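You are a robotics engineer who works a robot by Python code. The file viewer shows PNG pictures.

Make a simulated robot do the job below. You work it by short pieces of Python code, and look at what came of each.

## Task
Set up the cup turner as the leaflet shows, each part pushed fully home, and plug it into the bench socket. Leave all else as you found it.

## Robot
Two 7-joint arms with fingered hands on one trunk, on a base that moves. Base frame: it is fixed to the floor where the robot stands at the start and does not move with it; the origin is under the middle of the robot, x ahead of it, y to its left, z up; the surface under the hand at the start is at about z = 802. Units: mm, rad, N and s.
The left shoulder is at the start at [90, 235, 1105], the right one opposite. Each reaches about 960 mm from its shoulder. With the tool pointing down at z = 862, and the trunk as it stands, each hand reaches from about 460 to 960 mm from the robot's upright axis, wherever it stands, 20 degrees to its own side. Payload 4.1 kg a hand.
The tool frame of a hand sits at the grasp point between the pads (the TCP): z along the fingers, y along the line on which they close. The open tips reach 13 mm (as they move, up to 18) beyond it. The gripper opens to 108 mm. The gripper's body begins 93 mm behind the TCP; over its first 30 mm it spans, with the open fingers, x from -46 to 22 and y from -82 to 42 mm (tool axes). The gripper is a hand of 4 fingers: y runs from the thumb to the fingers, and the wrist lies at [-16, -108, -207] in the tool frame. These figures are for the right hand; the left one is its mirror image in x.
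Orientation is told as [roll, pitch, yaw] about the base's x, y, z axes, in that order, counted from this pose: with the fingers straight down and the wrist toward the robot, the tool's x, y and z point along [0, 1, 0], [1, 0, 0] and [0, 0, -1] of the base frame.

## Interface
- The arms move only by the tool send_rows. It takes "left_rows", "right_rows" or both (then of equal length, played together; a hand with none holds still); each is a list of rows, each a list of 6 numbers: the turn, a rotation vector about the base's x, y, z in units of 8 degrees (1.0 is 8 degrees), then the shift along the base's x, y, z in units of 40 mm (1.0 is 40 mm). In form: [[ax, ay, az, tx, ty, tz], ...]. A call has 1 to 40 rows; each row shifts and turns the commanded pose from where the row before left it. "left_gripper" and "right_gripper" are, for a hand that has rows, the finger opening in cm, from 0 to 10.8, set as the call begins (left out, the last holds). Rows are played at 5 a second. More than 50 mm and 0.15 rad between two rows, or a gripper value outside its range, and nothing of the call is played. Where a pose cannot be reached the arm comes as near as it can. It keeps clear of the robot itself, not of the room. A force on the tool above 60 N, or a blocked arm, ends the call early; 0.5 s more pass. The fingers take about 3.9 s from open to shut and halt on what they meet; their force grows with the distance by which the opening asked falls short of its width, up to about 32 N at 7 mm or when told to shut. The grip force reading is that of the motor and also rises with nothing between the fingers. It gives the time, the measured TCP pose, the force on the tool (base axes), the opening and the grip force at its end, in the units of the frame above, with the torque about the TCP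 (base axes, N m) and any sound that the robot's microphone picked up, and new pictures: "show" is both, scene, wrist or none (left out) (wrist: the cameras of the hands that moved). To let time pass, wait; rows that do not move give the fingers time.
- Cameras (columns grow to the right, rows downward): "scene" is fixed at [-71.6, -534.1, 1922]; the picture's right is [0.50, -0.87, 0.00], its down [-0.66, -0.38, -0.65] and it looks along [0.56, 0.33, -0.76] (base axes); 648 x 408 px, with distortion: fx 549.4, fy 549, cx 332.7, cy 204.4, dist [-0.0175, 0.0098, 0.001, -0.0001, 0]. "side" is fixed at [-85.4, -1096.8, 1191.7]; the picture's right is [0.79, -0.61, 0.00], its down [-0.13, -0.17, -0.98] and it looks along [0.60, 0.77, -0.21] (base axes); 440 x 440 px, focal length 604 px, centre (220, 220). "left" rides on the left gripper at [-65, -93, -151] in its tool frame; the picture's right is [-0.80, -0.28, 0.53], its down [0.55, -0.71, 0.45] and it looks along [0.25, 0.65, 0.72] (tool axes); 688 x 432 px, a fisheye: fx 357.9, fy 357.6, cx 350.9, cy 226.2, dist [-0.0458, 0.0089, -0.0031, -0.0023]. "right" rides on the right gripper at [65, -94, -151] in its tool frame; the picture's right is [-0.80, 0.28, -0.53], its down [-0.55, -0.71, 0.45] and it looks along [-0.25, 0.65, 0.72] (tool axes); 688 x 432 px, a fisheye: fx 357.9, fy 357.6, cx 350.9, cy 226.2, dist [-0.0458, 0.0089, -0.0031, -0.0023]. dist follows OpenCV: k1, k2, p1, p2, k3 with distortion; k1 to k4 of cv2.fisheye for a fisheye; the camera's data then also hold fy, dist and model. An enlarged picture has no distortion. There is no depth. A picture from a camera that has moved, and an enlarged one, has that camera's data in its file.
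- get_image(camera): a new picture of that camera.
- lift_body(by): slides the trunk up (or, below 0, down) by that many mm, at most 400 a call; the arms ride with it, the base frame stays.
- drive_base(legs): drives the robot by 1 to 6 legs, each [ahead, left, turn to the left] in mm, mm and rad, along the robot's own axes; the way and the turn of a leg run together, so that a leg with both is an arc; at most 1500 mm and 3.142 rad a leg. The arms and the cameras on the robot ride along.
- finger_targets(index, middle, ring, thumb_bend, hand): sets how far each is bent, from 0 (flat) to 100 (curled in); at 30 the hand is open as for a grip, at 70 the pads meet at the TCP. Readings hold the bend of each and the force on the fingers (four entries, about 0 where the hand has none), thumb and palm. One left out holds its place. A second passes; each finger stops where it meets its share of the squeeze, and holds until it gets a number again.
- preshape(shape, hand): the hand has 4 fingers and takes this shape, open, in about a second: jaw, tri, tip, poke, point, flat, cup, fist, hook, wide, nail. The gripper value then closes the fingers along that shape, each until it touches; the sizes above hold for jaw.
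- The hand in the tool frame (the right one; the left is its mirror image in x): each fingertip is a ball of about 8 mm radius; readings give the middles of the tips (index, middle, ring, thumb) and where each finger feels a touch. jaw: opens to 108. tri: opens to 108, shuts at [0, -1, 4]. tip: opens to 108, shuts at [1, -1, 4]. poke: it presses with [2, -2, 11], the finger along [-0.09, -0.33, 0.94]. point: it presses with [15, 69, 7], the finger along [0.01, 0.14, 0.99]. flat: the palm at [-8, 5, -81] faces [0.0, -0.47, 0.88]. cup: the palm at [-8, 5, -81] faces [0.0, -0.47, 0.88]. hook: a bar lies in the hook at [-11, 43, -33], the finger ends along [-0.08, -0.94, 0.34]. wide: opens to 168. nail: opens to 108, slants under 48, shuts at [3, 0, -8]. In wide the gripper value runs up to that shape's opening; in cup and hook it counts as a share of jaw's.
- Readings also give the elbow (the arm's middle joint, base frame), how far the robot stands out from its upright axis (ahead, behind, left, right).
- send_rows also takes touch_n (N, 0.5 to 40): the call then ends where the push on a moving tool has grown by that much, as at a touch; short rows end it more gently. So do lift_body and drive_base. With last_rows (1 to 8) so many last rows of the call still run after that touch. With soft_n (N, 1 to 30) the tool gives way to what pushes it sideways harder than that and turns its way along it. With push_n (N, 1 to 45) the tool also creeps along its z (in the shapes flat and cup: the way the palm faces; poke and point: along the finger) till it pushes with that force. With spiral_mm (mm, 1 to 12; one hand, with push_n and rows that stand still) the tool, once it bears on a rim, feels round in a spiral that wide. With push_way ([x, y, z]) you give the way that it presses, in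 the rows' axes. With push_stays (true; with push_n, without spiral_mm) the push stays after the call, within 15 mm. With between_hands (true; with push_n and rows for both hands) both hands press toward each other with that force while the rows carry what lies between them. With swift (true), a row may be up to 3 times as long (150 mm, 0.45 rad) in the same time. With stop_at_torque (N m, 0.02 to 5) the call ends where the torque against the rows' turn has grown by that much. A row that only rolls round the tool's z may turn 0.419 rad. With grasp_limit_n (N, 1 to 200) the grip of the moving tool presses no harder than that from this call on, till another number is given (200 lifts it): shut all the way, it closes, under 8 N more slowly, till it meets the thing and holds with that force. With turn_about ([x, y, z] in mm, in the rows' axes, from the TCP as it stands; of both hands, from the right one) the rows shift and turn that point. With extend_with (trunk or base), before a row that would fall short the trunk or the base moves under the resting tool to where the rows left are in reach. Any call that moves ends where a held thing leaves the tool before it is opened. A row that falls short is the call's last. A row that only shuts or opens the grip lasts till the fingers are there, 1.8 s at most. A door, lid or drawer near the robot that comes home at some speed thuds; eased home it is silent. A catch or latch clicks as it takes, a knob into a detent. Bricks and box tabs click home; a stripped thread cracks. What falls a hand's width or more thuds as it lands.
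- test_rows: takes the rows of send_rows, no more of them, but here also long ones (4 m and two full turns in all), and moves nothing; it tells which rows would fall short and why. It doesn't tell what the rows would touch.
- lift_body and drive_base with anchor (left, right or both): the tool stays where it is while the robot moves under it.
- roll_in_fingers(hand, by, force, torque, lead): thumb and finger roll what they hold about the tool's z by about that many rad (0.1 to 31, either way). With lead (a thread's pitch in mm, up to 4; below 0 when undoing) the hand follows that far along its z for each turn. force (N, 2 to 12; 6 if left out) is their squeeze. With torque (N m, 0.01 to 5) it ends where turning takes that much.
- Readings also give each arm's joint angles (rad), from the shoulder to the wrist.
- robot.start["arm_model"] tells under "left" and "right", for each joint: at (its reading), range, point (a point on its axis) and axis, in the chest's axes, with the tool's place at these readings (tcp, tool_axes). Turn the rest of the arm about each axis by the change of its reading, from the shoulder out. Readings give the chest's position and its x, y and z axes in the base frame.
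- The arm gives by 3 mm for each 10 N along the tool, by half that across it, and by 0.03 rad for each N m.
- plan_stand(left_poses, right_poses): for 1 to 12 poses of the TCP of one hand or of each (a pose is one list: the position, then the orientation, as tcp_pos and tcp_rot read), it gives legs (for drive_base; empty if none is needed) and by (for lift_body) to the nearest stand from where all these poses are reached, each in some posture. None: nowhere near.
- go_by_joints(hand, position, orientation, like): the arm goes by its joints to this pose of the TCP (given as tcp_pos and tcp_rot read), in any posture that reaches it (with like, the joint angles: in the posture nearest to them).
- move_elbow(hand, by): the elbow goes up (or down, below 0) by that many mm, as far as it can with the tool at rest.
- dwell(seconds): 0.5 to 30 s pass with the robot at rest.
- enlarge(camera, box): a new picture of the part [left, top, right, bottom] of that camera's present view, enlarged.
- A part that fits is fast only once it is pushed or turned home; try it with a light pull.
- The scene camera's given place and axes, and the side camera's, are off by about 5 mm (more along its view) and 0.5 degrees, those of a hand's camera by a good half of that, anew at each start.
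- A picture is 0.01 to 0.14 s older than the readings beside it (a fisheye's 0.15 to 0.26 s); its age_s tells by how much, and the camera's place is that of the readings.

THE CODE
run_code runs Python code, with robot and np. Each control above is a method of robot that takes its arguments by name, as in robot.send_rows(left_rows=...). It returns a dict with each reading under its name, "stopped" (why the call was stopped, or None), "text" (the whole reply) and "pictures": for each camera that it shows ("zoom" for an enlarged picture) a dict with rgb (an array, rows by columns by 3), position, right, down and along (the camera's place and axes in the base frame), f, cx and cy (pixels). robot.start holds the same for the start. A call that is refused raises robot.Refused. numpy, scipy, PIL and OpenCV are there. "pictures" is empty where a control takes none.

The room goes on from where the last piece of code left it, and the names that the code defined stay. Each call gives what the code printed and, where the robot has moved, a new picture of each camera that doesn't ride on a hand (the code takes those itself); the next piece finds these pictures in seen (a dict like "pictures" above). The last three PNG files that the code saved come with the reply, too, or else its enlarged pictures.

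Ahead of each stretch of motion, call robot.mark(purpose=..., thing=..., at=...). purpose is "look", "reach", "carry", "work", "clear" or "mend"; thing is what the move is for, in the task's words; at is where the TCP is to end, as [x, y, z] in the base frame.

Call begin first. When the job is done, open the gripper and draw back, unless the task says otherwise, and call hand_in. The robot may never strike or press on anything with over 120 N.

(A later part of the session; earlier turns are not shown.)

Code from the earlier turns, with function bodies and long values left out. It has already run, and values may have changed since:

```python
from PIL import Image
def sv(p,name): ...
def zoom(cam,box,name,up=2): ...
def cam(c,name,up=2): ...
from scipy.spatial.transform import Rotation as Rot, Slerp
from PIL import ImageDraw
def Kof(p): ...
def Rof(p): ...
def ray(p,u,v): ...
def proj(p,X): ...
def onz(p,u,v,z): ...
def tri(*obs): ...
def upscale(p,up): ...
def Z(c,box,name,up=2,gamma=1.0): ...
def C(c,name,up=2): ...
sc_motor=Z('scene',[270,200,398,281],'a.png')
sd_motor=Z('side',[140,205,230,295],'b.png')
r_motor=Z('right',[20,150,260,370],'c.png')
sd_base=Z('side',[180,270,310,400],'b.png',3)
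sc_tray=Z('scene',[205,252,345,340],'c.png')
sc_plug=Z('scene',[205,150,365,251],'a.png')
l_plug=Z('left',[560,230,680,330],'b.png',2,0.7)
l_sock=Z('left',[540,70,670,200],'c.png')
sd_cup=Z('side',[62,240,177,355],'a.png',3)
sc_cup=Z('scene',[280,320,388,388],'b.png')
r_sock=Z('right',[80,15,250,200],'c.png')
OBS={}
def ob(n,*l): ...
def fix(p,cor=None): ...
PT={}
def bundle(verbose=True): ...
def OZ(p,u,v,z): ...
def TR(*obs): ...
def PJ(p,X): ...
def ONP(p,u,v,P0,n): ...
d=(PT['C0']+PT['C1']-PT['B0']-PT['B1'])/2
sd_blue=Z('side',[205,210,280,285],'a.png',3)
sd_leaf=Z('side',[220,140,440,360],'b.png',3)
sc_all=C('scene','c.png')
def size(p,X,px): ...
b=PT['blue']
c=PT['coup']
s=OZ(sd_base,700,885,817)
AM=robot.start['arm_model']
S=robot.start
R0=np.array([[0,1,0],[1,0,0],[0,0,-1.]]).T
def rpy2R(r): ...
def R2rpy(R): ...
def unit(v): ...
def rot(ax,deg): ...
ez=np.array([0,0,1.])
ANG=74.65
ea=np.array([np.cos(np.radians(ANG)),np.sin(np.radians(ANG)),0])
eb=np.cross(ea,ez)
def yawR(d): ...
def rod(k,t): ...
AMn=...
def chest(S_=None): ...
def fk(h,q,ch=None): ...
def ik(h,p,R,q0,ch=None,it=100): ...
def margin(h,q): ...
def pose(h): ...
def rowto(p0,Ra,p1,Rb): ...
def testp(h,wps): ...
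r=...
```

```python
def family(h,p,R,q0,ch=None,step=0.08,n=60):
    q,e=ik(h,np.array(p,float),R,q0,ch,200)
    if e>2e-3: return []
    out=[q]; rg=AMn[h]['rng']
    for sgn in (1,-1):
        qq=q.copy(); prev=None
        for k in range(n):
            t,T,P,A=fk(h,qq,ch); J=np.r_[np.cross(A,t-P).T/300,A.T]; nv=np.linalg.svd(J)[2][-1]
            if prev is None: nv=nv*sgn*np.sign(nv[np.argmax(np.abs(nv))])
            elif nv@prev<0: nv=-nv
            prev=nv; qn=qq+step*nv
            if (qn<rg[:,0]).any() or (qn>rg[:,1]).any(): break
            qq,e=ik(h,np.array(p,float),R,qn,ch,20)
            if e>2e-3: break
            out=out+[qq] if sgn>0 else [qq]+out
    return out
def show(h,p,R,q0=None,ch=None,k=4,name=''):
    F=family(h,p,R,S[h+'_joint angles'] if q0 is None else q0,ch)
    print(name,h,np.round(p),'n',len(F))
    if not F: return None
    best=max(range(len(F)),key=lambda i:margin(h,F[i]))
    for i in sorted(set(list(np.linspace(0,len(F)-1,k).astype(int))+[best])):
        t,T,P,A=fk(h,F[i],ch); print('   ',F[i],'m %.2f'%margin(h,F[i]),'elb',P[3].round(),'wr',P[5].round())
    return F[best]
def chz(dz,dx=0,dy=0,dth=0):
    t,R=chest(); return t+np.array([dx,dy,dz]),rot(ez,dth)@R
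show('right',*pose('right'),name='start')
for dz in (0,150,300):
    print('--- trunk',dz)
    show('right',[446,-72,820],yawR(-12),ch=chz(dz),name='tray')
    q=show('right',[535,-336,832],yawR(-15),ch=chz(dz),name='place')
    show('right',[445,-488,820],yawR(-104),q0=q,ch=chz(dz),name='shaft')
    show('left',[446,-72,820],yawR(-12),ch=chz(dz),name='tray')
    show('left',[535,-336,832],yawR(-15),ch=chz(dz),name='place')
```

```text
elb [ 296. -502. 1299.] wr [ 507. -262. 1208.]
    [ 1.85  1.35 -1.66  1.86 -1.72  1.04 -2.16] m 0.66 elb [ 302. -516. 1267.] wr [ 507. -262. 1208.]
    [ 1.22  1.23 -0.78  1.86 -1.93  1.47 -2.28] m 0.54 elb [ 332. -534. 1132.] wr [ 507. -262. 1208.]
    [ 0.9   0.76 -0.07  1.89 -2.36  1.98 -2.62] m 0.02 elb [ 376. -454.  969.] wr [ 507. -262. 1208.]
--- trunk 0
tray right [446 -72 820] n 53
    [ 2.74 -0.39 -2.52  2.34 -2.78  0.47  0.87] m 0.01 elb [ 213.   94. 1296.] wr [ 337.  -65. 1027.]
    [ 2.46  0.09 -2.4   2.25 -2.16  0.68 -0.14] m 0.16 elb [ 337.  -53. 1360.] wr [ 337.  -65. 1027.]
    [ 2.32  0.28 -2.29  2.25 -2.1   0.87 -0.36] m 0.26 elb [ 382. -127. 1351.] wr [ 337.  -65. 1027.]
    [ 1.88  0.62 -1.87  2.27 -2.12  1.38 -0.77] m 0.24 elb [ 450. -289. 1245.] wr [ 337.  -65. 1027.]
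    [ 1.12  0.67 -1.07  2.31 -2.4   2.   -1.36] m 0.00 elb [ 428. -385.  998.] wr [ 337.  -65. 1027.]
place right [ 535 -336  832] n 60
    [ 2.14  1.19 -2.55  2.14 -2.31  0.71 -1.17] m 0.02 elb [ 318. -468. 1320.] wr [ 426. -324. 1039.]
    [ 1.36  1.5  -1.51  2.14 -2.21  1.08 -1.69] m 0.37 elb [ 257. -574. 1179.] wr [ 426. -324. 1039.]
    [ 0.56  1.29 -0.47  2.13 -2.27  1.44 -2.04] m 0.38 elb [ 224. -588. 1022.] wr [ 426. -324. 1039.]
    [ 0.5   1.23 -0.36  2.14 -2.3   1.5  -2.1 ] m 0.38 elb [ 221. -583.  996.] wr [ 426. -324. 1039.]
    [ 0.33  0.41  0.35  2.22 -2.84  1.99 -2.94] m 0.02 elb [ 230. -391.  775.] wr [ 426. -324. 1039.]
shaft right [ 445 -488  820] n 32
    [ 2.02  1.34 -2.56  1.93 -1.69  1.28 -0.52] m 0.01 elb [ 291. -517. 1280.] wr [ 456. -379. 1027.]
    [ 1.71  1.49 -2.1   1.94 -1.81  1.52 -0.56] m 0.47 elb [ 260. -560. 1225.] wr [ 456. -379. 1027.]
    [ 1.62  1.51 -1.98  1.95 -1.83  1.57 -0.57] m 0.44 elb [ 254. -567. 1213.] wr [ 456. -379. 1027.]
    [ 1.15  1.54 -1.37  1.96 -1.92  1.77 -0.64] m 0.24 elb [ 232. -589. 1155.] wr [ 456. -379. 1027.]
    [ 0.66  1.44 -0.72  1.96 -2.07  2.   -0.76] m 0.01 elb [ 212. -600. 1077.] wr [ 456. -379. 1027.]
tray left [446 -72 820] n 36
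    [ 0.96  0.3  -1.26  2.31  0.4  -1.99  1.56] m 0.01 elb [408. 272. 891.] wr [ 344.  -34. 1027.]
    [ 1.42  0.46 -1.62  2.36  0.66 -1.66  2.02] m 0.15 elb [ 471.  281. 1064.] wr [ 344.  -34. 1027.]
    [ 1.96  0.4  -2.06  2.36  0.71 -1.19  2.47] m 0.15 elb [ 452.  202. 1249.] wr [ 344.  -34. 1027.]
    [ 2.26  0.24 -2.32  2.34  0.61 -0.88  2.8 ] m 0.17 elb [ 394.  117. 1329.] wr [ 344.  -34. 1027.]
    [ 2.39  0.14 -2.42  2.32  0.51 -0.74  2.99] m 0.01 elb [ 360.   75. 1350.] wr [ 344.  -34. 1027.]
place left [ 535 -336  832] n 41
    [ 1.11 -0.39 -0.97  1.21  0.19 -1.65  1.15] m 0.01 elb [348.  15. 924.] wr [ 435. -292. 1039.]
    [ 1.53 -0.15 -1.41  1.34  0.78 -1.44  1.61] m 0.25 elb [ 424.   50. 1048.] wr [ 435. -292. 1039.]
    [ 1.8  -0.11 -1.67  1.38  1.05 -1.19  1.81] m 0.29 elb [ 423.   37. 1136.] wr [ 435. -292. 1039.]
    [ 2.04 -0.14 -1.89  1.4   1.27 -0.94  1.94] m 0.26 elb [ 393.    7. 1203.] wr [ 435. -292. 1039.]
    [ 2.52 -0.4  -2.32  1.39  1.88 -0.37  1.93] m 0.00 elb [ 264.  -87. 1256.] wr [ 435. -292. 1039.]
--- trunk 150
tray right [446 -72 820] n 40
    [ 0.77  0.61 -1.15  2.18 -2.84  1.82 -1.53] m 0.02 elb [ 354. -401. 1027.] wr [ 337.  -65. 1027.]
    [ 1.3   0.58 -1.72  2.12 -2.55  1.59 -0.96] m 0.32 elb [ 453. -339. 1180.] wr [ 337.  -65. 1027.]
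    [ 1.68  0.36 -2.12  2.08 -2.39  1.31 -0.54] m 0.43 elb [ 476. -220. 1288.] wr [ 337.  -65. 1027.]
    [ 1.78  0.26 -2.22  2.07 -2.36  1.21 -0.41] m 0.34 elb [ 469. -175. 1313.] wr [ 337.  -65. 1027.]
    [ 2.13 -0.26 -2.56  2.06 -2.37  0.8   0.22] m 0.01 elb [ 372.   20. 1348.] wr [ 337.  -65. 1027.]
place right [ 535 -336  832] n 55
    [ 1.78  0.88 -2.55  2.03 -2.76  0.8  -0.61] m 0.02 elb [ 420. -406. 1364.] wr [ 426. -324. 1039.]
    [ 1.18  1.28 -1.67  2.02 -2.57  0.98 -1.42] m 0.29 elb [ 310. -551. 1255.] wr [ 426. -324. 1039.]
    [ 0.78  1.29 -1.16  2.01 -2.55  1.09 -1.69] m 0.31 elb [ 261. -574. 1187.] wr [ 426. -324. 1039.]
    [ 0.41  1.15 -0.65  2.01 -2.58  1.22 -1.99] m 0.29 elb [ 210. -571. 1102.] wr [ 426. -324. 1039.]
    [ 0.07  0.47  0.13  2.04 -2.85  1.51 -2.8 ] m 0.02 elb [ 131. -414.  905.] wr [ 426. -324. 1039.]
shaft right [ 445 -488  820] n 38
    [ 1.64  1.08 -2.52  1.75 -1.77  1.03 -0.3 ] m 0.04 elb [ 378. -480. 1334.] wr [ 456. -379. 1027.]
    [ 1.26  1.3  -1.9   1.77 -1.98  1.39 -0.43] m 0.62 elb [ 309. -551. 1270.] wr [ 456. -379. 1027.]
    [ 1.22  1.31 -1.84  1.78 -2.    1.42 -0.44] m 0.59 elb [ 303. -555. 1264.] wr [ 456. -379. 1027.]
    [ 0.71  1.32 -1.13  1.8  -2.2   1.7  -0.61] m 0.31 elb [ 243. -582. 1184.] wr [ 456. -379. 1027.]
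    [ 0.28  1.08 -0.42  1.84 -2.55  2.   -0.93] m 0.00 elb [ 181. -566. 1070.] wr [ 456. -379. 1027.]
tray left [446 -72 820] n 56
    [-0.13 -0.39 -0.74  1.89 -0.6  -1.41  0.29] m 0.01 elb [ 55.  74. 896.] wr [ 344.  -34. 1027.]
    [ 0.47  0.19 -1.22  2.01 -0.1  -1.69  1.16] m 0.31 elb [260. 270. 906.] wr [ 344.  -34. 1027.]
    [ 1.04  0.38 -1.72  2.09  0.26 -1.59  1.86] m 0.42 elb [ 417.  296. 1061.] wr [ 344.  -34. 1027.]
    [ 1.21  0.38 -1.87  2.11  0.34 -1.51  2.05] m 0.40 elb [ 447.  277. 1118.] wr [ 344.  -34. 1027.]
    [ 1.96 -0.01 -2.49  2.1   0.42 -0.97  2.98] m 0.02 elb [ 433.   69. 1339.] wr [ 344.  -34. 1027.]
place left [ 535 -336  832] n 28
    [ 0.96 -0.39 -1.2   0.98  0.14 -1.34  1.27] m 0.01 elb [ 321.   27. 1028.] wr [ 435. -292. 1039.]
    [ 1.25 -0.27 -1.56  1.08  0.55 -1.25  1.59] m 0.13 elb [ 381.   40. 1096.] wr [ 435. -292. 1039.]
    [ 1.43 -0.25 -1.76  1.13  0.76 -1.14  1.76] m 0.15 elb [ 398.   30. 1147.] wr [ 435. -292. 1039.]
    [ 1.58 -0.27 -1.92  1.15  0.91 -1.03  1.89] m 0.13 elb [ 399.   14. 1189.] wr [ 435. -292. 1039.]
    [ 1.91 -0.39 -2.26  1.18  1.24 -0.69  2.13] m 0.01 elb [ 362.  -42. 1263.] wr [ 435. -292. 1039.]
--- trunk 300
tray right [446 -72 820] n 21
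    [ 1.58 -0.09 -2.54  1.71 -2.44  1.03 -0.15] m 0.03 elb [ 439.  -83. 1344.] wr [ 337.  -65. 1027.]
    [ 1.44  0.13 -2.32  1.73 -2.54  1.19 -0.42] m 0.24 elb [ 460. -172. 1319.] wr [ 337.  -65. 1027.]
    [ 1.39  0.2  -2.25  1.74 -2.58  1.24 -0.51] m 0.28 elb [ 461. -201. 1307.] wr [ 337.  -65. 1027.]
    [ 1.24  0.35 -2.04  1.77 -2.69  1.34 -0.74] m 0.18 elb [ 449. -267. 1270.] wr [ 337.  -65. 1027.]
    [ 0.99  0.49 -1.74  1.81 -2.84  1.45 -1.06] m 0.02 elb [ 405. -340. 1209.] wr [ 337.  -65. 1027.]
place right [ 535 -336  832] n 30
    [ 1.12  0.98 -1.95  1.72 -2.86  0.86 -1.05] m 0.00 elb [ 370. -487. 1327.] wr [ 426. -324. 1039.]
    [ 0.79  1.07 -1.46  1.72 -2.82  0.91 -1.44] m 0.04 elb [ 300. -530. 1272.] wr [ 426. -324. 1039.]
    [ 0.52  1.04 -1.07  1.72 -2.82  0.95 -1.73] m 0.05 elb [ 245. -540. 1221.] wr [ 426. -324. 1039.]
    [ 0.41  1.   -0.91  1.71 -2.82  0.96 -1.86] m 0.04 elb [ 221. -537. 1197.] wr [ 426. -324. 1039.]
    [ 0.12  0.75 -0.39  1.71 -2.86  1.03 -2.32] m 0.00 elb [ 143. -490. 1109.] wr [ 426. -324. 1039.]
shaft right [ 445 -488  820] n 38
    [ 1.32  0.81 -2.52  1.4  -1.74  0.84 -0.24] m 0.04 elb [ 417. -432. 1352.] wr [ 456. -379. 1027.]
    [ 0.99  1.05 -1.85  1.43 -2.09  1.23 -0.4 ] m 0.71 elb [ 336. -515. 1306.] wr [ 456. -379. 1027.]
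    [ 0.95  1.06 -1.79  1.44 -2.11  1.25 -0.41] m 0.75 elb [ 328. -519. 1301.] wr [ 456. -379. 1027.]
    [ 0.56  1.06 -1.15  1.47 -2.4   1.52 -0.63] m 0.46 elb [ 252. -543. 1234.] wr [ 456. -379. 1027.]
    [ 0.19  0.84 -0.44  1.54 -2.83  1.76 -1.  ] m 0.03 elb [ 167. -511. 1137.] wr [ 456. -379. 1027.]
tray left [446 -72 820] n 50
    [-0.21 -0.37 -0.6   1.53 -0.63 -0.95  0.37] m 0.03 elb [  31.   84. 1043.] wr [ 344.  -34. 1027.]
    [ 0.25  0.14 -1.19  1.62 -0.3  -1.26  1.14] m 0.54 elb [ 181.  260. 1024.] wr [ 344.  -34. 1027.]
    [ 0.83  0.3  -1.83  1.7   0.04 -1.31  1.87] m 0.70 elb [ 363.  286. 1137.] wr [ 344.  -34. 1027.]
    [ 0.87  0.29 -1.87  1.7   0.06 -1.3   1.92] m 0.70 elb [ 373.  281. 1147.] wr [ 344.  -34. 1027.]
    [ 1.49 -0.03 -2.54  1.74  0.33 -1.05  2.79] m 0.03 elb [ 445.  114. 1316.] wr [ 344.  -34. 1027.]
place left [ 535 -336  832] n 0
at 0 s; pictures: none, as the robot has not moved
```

```python
def Rzy(z,y):
    z=unit(z); y=np.array(y,float); y=unit(y-z*(y@z)); return np.c_[np.cross(y,z),y,z]
def Rzx(z,x):
    z=unit(z); x=np.array(x,float); x=unit(x-z*(x@z)); return np.c_[x,np.cross(z,x),z]
def hd(d): return np.array([np.cos(np.radians(d)),np.sin(np.radians(d)),0])
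def cost_grad(h,q):
    rg=AMn[h]['rng']; return -np.exp(-(q-rg[:,0])/0.2)+np.exp(-(rg[:,1]-q)/0.2)
def track(h,wps,q0=None,ch=None,verbose=True):
    q=np.array(S[h+'_joint angles'] if q0 is None else q0,float); p,R=fk(h,q,ch)[:2]; out=[]; worst=0; mm=9
    for p1,R1 in wps:
        p1=np.array(p1,float); rv=Rot.from_matrix(R1@R.T).as_rotvec(); n=max(1,int(max(np.linalg.norm(p1-p)/25,np.linalg.norm(rv)/0.08)))
        for k in range(1,n+1):
            pk=p+(p1-p)*k/n; Rk=Rot.from_rotvec(rv*k/n).as_matrix()@R
            t,T,P,A=fk(h,q,ch); J=np.r_[np.cross(A,t-P).T/300,A.T]; nv=np.linalg.svd(J)[2][-1]
            q=np.clip(q-nv*np.clip(0.3*(nv@cost_grad(h,q)),-.08,.08),*AMn[h]['rng'].T)
            q,e=ik(h,pk,Rk,q,ch,20); worst=max(worst,e); mm=min(mm,margin(h,q))
        p,R=p1,R1; t,T,P,A=fk(h,q,ch); out.append(q)
        if verbose: print('  ',p1.round(),q,'m %.2f e %.3f'%(margin(h,q),e),'elb',P[3].round(),'wr',P[5].round())
    return out,worst,mm
PC=np.array([587.5,68.5,820.]); SK=(PT['holeL']+PT['holeR'])/2
for dz in (0,120):
  for al in (0,25,45):
    Rg=Rzy(-ez*np.cos(np.radians(al))-eb*np.sin(np.radians(al)),-ea)
    for sg in (1,-1):
        ax=ea+ez; pf=SK-60*eb
        w=[(PC+[0,0,120],Rg),(PC+[0,0,15],Rg),(PC+[0,0,70],Rg),(PC+[0,0,100],rot(ax,60*sg)@Rg),((PC+pf)/2+[0,0,70],rot(ax,120*sg)@Rg),(pf,rot(ax,180)@Rg),(SK-11*eb,rot(ax,180)@Rg)]
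        o,wv,mm=track('left',w,ch=chz(dz),verbose=False); print(dz,al,sg,'worst %.3f m %.2f'%(wv,mm),o[1],o[-1],fk('left',o[-1],chz(dz))[2][3].round())
CUP=np.array([347,-289,885.])
for dz in (0,120):
  for az in (45,70,90,110,135):
    for tl in (0,25):
        t=hd(az)*np.cos(np.radians(tl))-ez*np.sin(np.radians(tl)); Rg=Rzx(t,ez)
        w=[([540,-330,980],yawR(-15)),(CUP-100*t+[0,0,50],Rg),(CUP,Rg)]
        o,wv,mm=track('right',w,ch=chz(dz),verbose=False); P=fk('right',o[-1],chz(dz))[2]; print('cup',dz,az,tl,'worst %.3f m %.2f'%(wv,mm),o[-1],P[3].round(),P[5].round())
```

```text
0 0 1 worst 0.000 m 0.35 [ 1.05  0.76 -0.85  1.8   1.73 -1.33 -0.72] [ 1.29  0.71 -1.16  1.2   2.33 -1.19  1.84] [ 444.  381. 1060.]
0 0 -1 worst 1.645 m 0.00 [ 1.05  0.76 -0.85  1.8   1.73 -1.33 -0.72] [ 0.23  0.42  0.01  1.88  1.52 -1.84 -3.  ] [192. 391. 759.]
0 25 1 worst 0.000 m 0.27 [ 1.18  0.6  -0.92  1.36  2.02 -1.62 -0.72] [ 1.41  0.92 -1.49  1.68  2.22 -0.51  2.34] [ 418.  437. 1118.]
0 25 -1 worst 0.087 m 0.00 [ 1.18  0.6  -0.92  1.36  2.02 -1.62 -0.72] [ 1.85  0.75 -2.44  1.68  0.98  0.52 -2.48] [ 439.  351. 1232.]
0 45 1 worst 0.000 m 0.05 [ 1.31  0.43 -1.06  0.88  2.23 -1.86 -0.75] [ 1.88  0.79 -2.15  1.87  2.62  0.15  2.46] [ 431.  354. 1251.]
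0 45 -1 worst 0.000 m 0.05 [ 1.31  0.43 -1.06  0.88  2.23 -1.86 -0.75] [ 1.25  0.96 -1.49  1.94  0.94 -0.39 -2.6 ] [ 398.  464. 1074.]
120 0 1 worst 0.000 m 0.33 [ 0.92  0.68 -0.96  1.68  1.61 -1.21 -0.87] [ 1.14  0.56 -1.14  0.99  2.23 -1.2   1.66] [ 440.  345. 1108.]
120 0 -1 worst 0.510 m 0.00 [ 0.92  0.68 -0.96  1.68  1.61 -1.21 -0.87] [ 1.43  0.51 -2.32  0.87  0.35  1.1  -2.24] [ 465.  312. 1176.]
120 25 1 worst 0.000 m 0.36 [ 1.06  0.49 -0.97  1.2   1.89 -1.55 -0.89] [ 1.22  0.79 -1.48  1.52  2.23 -0.47  2.14] [ 423.  417. 1158.]
120 25 -1 worst 0.001 m 0.00 [ 1.06  0.49 -0.97  1.2   1.89 -1.55 -0.89] [ 1.58  0.67 -2.35  1.52  1.    0.49 -2.62] [ 458.  349. 1249.]
120 45 1 worst 0.017 m 0.00 [ 1.23  0.1  -0.68  0.31  1.63 -1.98 -1.12] [ 1.58  0.71 -2.04  1.71  2.65  0.18  2.23] [ 454.  358. 1261.]
120 45 -1 worst 1.014 m 0.00 [ 1.23  0.1  -0.68  0.31  1.63 -1.98 -1.12] [ 0.88  0.75 -1.11  1.4  -1.51  0.49 -0.59] [ 371.  435. 1053.]
cup 0 45 0 worst 0.009 m 0.00 [ 0.74  1.52 -2.25  2.39 -1.49 -1.62 -2.35] [ 175. -611. 1079.] [ 124. -359.  869.]
cup 0 45 25 worst 0.159 m 0.00 [ 1.1   1.75 -2.57  2.51 -1.32 -1.28 -2.56] [ 135. -612. 1165.] [ 137. -374.  935.]
cup 0 70 0 worst 0.496 m 0.00 [ 1.91  2.57 -2.57  2.5  -0.69  0.22 -3.  ] [-119. -552. 1112.] [ 194. -452. 1050.]
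cup 0 70 25 worst 0.220 m 0.00 [ 1.84  2.57 -2.57  2.5  -0.99  0.18 -3.  ] [-125. -548. 1125.] [ 177. -439. 1036.]
cup 0 90 0 worst 0.510 m 0.00 [ 2.08  2.57 -2.57  2.35 -0.66  0.62 -3.  ] [-100. -561. 1083.] [ 225. -492. 1054.]
cup 0 90 25 worst 0.269 m 0.00 [ 2.1   2.57 -2.57  2.36 -0.98  0.59 -3.  ] [ -97. -563. 1079.] [ 221. -468. 1051.]
cup 0 110 0 worst 0.569 m 0.00 [ 2.22  2.57 -2.57  2.24 -0.65  0.97 -3.  ] [ -81. -568. 1062.] [ 250. -520. 1065.]
cup 0 110 25 worst 0.379 m 0.00 [ 2.33  2.57 -2.57  2.27 -0.98  0.96 -3.  ] [ -64. -573. 1047.] [ 256. -485. 1078.]
cup 0 135 0 worst 0.000 m 0.00 [ 0.01  0.56  0.21  1.64 -0.96  1.84 -2.95] [ 105. -448.  772.] [ 417. -512.  869.]
cup 0 135 25 worst 0.012 m 0.00 [ 0.11  0.51  0.41  1.8  -1.26  2.01 -3.  ] [ 143. -436.  770.] [ 407. -502.  960.]
cup 120 45 0 worst 0.009 m 0.00 [-0.77  0.69 -0.06  2.12 -2.52 -0.33 -1.64] [-169. -456.  996.] [ 124. -359.  869.]
cup 120 45 25 worst 0.001 m 0.00 [-0.8   0.3   0.23  2.31 -2.05  0.44 -2.52] [-199. -330.  945.] [ 133. -350.  958.]
cup 120 70 0 worst 0.508 m 0.00 [ 1.81  2.57 -2.57  2.4  -2.86 -0.36 -0.86] [-127. -546. 1252.] [ 127. -473. 1045.]
cup 120 70 25 worst 0.302 m 0.00 [ 1.82  2.3  -2.57  2.42 -2.86 -0.09 -1.  ] [ -42. -588. 1284.] [ 174. -463. 1059.]
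cup 120 90 0 worst 0.211 m 0.00 [-0.05 -0.24  1.05  1.75 -1.64  2.01 -3.  ] [  68. -176.  833.] [ 226. -467.  851.]
cup 120 90 25 worst 0.554 m 0.00 [ 1.97  2.57 -2.57  2.37 -1.12  0.54 -3.  ] [-113. -555. 1222.] [ 198. -466. 1147.]
cup 120 110 0 worst 0.127 m 0.00 [-0.05  0.09  0.74  1.63 -1.46  2.01 -3.  ] [  75. -294.  832.] [ 313. -517.  892.]
cup 120 110 25 worst 0.405 m 0.00 [-0.3   0.31  0.39  1.81 -1.45  1.7  -3.  ] [ -23. -364.  860.] [ 284. -477.  917.]
cup 120 135 0 worst 0.172 m 0.00 [-0.01  0.36  0.33  1.5  -1.24  2.01 -3.  ] [  97. -382.  856.] [ 403. -501.  906.]
cup 120 135 25 worst 0.280 m 0.00 [ 0.02  0.42  0.38  1.79 -1.45  2.01 -3.  ] [ 110. -405.  868.] [ 396. -475. 1020.]
at 0 s; pictures: none, as the robot has not moved
```

```python
import time
def tdir(az,tl): return hd(az)*np.cos(np.radians(tl))-ez*np.sin(np.radians(tl))
CP=PT['coup'].copy()
t0=time.time()
for base in [(0,0,0,0),(100,0,0,0),(0,-200,0,0),(100,-200,0,0),(100,-250,-100,0)]:
    ch=chz(*base); print('base',base)
    q0=track('right',[([540,-330,980],yawR(-15))],ch=ch,verbose=False)[0][-1]
    for tl in (0,25,45):
        line=[]
        for az in (-90,-60,-30,0,30,60,90,120,150):
            t=tdir(az,tl); Rg=Rzx(t,ez)
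            o,wv,mm=track('right',[(CUP-100*t+[0,0,50],Rg),(CUP,Rg)],q0=q0,ch=ch,verbose=False)
            line.append('%d:%s'%(az,'--' if wv>0.005 else '%.2f/%d'%(margin('right',o[-1]),fk('right',o[-1],ch)[2][3][2])))
        Rf=Rzx(tdir(ANG+180,90-tl),ea)
        o,wv,mm=track('right',[(CP-250*ea,Rf),(CP-150*ea,Rf)],q0=q0,ch=ch,verbose=False)
        print('  tl',tl,' '.join(line),'final %.3f %.2f'%(wv,mm))
print(time.time()-t0)
```

```text
base (0, 0, 0, 0)
  tl 0 -90:-- -60:-- -30:-- 0:-- 30:-- 60:0.24/1133 90:-- 120:0.09/757 150:-- final 0.000 0.37
  tl 25 -90:0.16/1232 -60:-- -30:-- 0:-- 30:-- 60:0.02/1207 90:-- 120:-- 150:-- final 0.000 0.11
  tl 45 -90:0.24/1266 -60:0.26/1284 -30:-- 0:-- 30:-- 60:-- 90:-- 120:-- 150:-- final 0.000 0.00
base (100, 0, 0, 0)
  tl 0 -90:0.08/1164 -60:-- -30:-- 0:-- 30:-- 60:-- 90:-- 120:-- 150:-- final 0.000 0.38
  tl 25 -90:0.19/1233 -60:0.16/1233 -30:-- 0:-- 30:-- 60:-- 90:-- 120:-- 150:-- final 0.000 0.20
  tl 45 -90:0.28/1272 -60:0.28/1274 -30:-- 0:-- 30:-- 60:-- 90:-- 120:-- 150:-- final 0.000 0.00
base (0, -200, 0, 0)
  tl 0 -90:-- -60:0.02/1172 -30:0.02/1192 0:-- 30:0.08/716 60:0.38/789 90:0.10/763 120:-- 150:-- final 0.000 0.54
  tl 25 -90:-- -60:0.15/1236 -30:0.22/1254 0:-- 30:-- 60:0.09/1079 90:0.17/857 120:-- 150:-- final 0.000 0.43
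  tl 45 -90:0.20/1228 -60:0.25/1263 -30:0.34/1268 0:0.24/1223 30:-- 60:0.29/1073 90:0.34/983 120:-- 150:-- final 0.000 0.30
base (100, -200, 0, 0)
  tl 0 -90:-- -60:0.04/1172 -30:0.02/1189 0:-- 30:0.15/823 60:-- 90:-- 120:-- 150:-- final 0.000 0.57
  tl 25 -90:0.09/1201 -60:0.18/1242 -30:0.21/1257 0:0.11/1258 30:-- 60:0.52/998 90:-- 120:-- 150:-- final 0.000 0.37
  tl 45 -90:0.25/1246 -60:0.31/1274 -30:0.34/1277 0:0.27/1252 30:-- 60:0.34/1075 90:0.15/1019 120:-- 150:-- final 0.000 0.26
base (100, -250, -100, 0)
  tl 0 -90:-- -60:-- -30:0.06/1182 0:0.01/1193 30:0.23/814 60:0.51/900 90:-- 120:-- 150:-- final 0.000 0.52
  tl 25 -90:-- -60:0.16/1212 -30:0.27/1247 0:0.27/1259 30:-- 60:0.18/939 90:0.09/913 120:-- 150:-- final 0.000 0.39
  tl 45 -90:0.11/1200 -60:0.29/1251 -30:0.34/1267 0:0.31/1255 30:0.00/1114 60:0.19/1025 90:0.54/1025 120:-- 150:-- final 0.000 0.33
10.091822862625122
at 0 s; pictures: none, as the robot has not moved
```

```python
BL=PT['blue'].copy()
def evalstand(base,pr=True):
    ch=chz(*base); res={}
    def go(n,h,w,q0):
        o,wv,mm=track(h,w,q0=q0,ch=ch,verbose=False); res[n]='--' if wv>0.005 else '%.2f/%d'%(margin(h,o[-1]),fk(h,o[-1],ch)[2][3][2]); return o[-1]
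    q=go('tray','right',[([446,-72,900],yawR(-12)),([446,-72,820],yawR(-12))],None)
    q=go('place','right',[([535,-336,832],yawR(-15))],q)
    q=go('shaft','right',[([445,-488,880],yawR(-104)),([445,-488,820],yawR(-104))],q)
    q=go('ins','right',[(CP-90*ea,yawR(-15)),(CP-36*ea,yawR(-15))],q)
    for az,tl in ((60,20),(75,20),(60,0)):
        t=tdir(az,tl); Rg=Rzx(t,ez)
        go('cup%d_%d'%(az,tl),'right',[([540,-330,980],yawR(-15)),(CUP-100*t+[0,0,50],Rg),(CUP,Rg)],q)
    q=go('blue','left',[(BL+[0,0,100],yawR(-15)),(BL,yawR(-15))],None)
    q2=go('ho','left',[([560,-100,1050],Rzy(-ea-ez,eb))],q)
    al=30;Rg=Rzy(-ez*np.cos(np.radians(al))-eb*np.sin(np.radians(al)),-ea); ax=ea+ez; pf=SK-60*eb
    q=go('plug','left',[(PC+[0,0,120],Rg),(PC+[0,0,15],Rg)],q)
    go('sock','left',[(PC+[0,0,70],Rg),(PC+[0,0,100],rot(ax,60)@Rg),((PC+pf)/2+[0,0,70],rot(ax,120)@Rg),(pf,rot(ax,180)@Rg),(SK-11*eb,rot(ax,180)@Rg)],q)
    print(base,' '.join(k+':'+v for k,v in res.items()))
for b in [(0,0,0,0),(100,0,0,0),(100,-100,0,-15),(60,-100,0,-30),(100,-70,0,-30),(100,-100,100,-15),(100,-50,150,-15),(100,-50,100,-30),(100,0,0,-45),(60,-100,50,-25),(100,-180,0,0),(100,-200,0,-15)]: evalstand(b)
```

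```text
(0, 0, 0, 0) tray:0.21/1092 place:0.37/1182 shaft:0.34/1184 ins:0.44/1224 cup60_20:-- cup75_20:-- cup60_0:-- blue:0.74/1059 ho:0.34/1021 plug:0.37/1030 sock:0.54/1149
(100, 0, 0, 0) tray:0.25/1103 place:0.40/1232 shaft:0.44/1223 ins:0.47/1262 cup60_20:-- cup75_20:-- cup60_0:-- blue:0.67/1098 ho:0.34/1046 plug:0.43/1084 sock:0.58/1184
(100, -100, 0, -15) tray:0.34/1093 place:0.60/1160 shaft:0.36/1168 ins:0.75/1231 cup60_20:0.21/1012 cup75_20:0.10/903 cup60_0:0.52/981 blue:0.89/1095 ho:0.44/1056 plug:0.30/1095 sock:0.62/1143
(60, -100, 0, -30) tray:0.46/1092 place:0.72/1126 shaft:0.36/1144 ins:0.70/1195 cup60_20:0.54/946 cup75_20:0.18/913 cup60_0:0.08/801 blue:0.82/1065 ho:0.25/1079 plug:0.38/1070 sock:0.69/1135
(100, -70, 0, -30) tray:0.38/1107 place:0.66/1159 shaft:0.39/1165 ins:0.73/1226 cup60_20:0.53/993 cup75_20:0.08/906 cup60_0:0.75/1037 blue:0.82/1082 ho:0.17/1094 plug:0.49/1093 sock:0.69/1170
(100, -100, 100, -15) tray:0.31/1072 place:0.69/1138 shaft:0.41/1148 ins:0.74/1202 cup60_20:0.14/918 cup75_20:-- cup60_0:-- blue:0.57/1116 ho:0.59/1056 plug:0.28/1109 sock:--
(100, -50, 150, -15) tray:0.29/1063 place:0.64/1142 shaft:0.43/1146 ins:0.70/1195 cup60_20:0.03/879 cup75_20:-- cup60_0:-- blue:0.59/1112 ho:0.54/1054 plug:0.48/1079 sock:0.44/1216
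(100, -50, 100, -30) tray:0.33/1080 place:0.67/1139 shaft:0.44/1150 ins:0.78/1210 cup60_20:0.13/917 cup75_20:-- cup60_0:-- blue:0.78/1085 ho:0.23/1056 plug:0.59/1081 sock:0.46/1234
(100, 0, 0, -45) tray:0.35/1121 place:0.68/1170 shaft:0.42/1171 ins:0.52/1234 cup60_20:0.55/1066 cup75_20:0.05/893 cup60_0:-- blue:0.51/1122 ho:-- plug:0.45/1193 sock:0.33/1231
(60, -100, 50, -25) tray:0.42/1075 place:0.72/1118 shaft:0.37/1138 ins:0.86/1192 cup60_20:0.49/1019 cup75_20:0.10/887 cup60_0:0.04/798 blue:0.84/1070 ho:0.36/1045 plug:0.38/1062 sock:0.59/1148
(100, -180, 0, 0) tray:0.32/1080 place:0.62/1146 shaft:0.35/1156 ins:0.73/1207 cup60_20:0.16/1025 cup75_20:0.08/900 cup60_0:0.43/980 blue:-- ho:0.97/1241 plug:-- sock:--
(100, -200, 0, -15) tray:0.37/1092 place:0.69/1129 shaft:0.41/1142 ins:0.83/1187 cup60_20:0.56/990 cup75_20:0.08/912 cup60_0:-- blue:-- ho:-- plug:-- sock:--
at 0 s; pictures: none, as the robot has not moved
```

```python
def upd(r,quiet=False,hands=('left','right')):
    global S
    S={**S,**{k:v for k,v in r.items() if k!='pictures'}}
    if not quiet:
        skip=('bend','shape','stands out','chest axes','trunk travel')
        for l in r['text'].split('\n'):
            k=l.split(':')[0]
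            if any(k.endswith(s) or k.startswith(s) for s in skip): continue
            if (k.startswith('left') and 'left' not in hands) or (k.startswith('right') and 'right' not in hands): continue
            print(l)
    return r
robot.mark(purpose='reach',thing='tray',at=[446,-72,820])
upd(robot.lift_body(by=100,anchor='right'),quiet=True); print(S['stopped'],S['right_tcp_pos'],S['right_elbow'])
r=upd(robot.drive_base(legs=[[-90,-20,-0.45]],anchor='right'))
r1=C('right','a.png'); l1=C('left','b.png')
```

```text
None [615.9, -246.0, 1001.0] [322.5, -537.0, 1155.6]
clock: 6.5
left_tcp_pos: [583.3, -18.1, 1180.2]
left_tcp_rot: [-0.002, 0.0, -0.445]
left_wrist_force: [-0.5, 0.0, 0.6]
left_wrist_torque: [-0.02, -0.02, -0.04]
left_grip_width: 107.7
left_grip_force: 0.1
left_finger forces: [0.0, 0.1, 0.1, 0.1, 0.0, 0.0]
left_fingertips: [[-8.8, 61.0, 4.1], [10.6, 60.7, 4.1], [28.1, 62.6, -0.1], [6.7, -61.4, 1.6]]
left_joint angles: [1.162, 1.19, -0.576, 2.15, 1.23, -1.717, 1.073]
left_elbow: [439.5, 337.7, 1218.0]
right_tcp_pos: [615.9, -243.3, 1001.4]
right_tcp_rot: [0.001, 0.005, 0.003]
right_wrist_force: [-0.1, -0.2, 0.7]
right_wrist_torque: [-0.01, 0.01, -0.01]
right_grip_width: 107.8
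right_grip_force: 0.0
right_finger forces: [0.1, 0.0, 0.1, 0.0, 0.1, 0.1]
right_fingertips: [[9.3, 61.1, 3.4], [-9.9, 62.0, 4.4], [-28.8, 61.9, 0.1], [-7.5, -60.7, 1.4]]
right_joint angles: [1.356, 0.361, -0.841, 1.108, -2.208, 1.257, -2.69]
right_elbow: [223.1, -429.1, 1149.7]
robot x, y, heading: [-93.4, -0.4, -0.454]
chest position: [-85.2, -0.5, 1193.1]
at 6 s; pictures: scene, side, a.png, b.png
```

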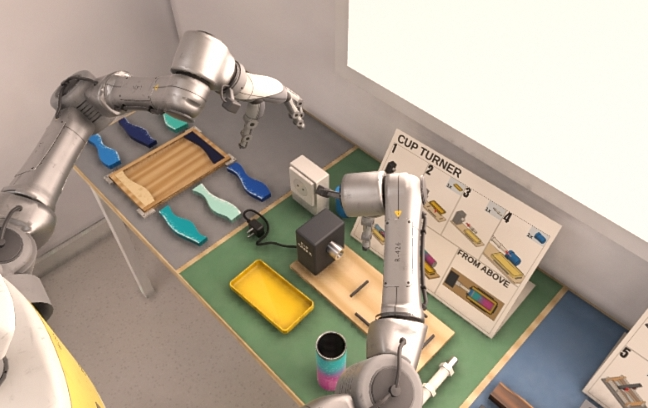

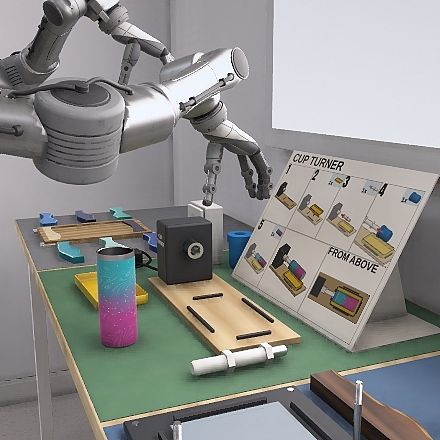

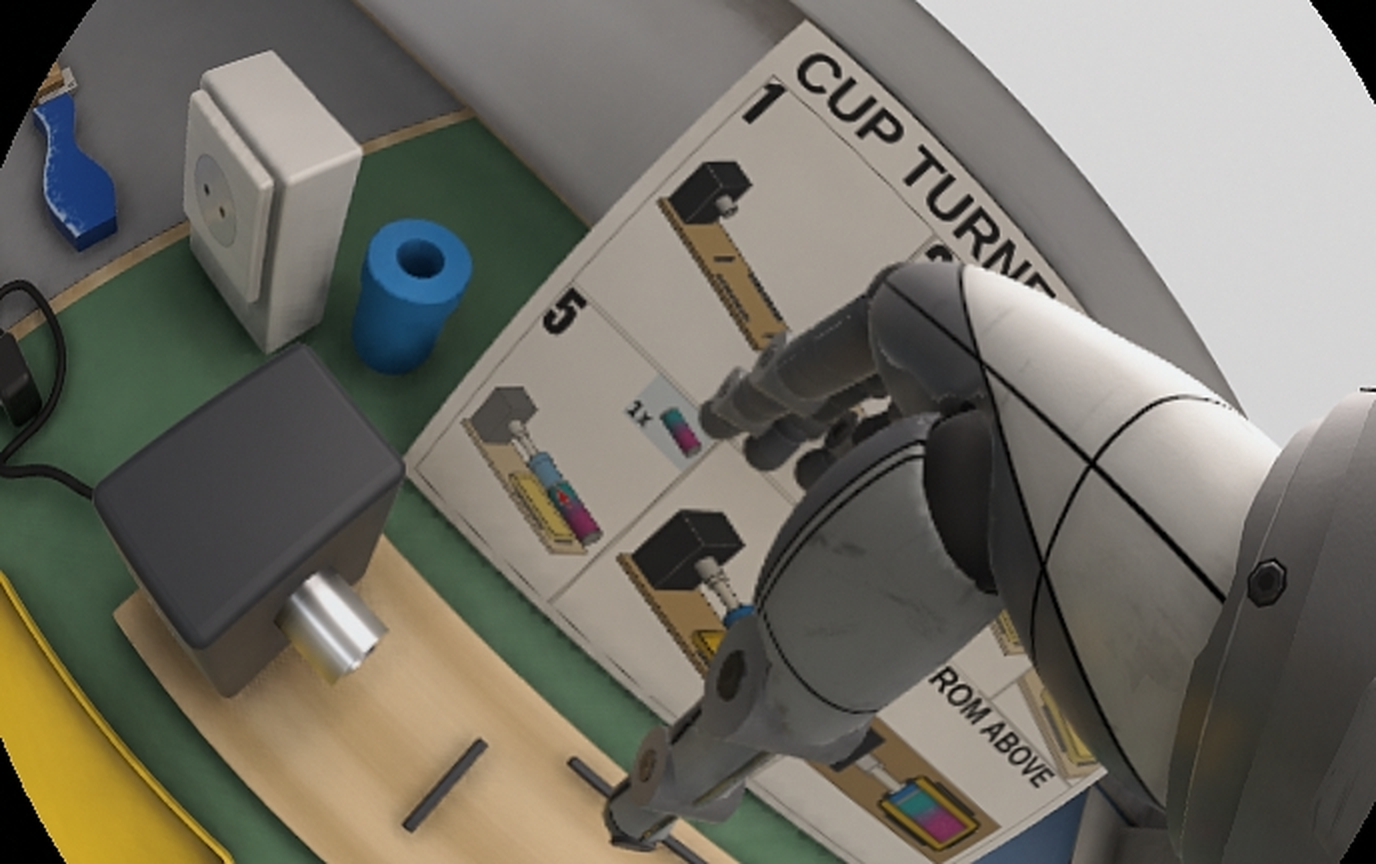

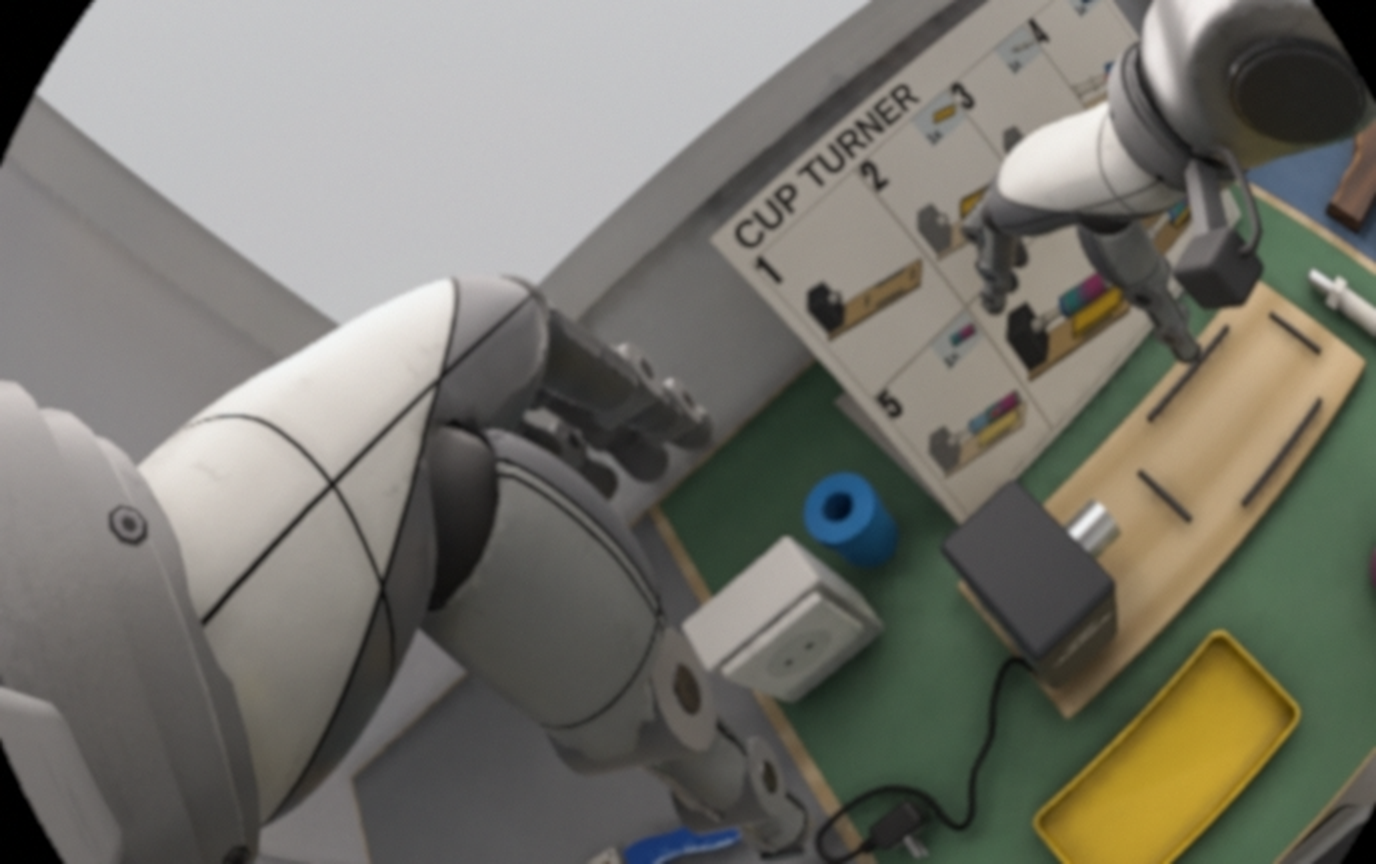

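```python
SIZE={'scene':(648,408),'side':(440,440),'left':(688,432),'right':(688,432)}
def ZP(c,X,half,name,up=None,gamma=1.0):
    p=robot.get_image(camera=c)['pictures'][c]; p['cam']=c; u,v=PJ(p,X)[0]; W,H=SIZE[c]
    hw=half*(648/408 if c=='scene' else 1)
    box=[max(0,u-hw),max(0,v-half),min(W,u+hw),min(H,v+half)]
    return Z(c,box,name,up or (3 if c=='side' else 2),gamma)
def overlay(p,name,pts=None,lines=(),r=5):
    im=Image.fromarray(p['rgb']).copy(); d=ImageDraw.Draw(im); q=fix(p)
    for k,X in (pts or {}).items():
        if (np.array(X)-q['position'])@q['along']<=0: continue
        u,v=proj(q,X)[0]
        d.line([u-r,v,u+r,v],fill=(255,0,0)); d.line([u,v-r,u,v+r],fill=(255,0,0)); d.text((u+8,v+8),'%s %d,%d'%(k,round(u),round(v)),fill=(255,0,0))
    for L in lines: d.line([tuple(x) for x in proj(q,L)],fill=(255,0,0))
    im.save(name)
PT.pop('cupdot',None)
r_m2=Z('right',[80,70,300,430],None); overlay(r_m2,'a.png',PT)
l_m2=Z('left',[370,180,620,400],None); overlay(l_m2,'b.png',PT)
l_tray=Z('left',[500,230,688,432],None); overlay(l_tray,'c.png',PT)
```

```text
at 6 s; pictures: a.png, b.png, c.png
```

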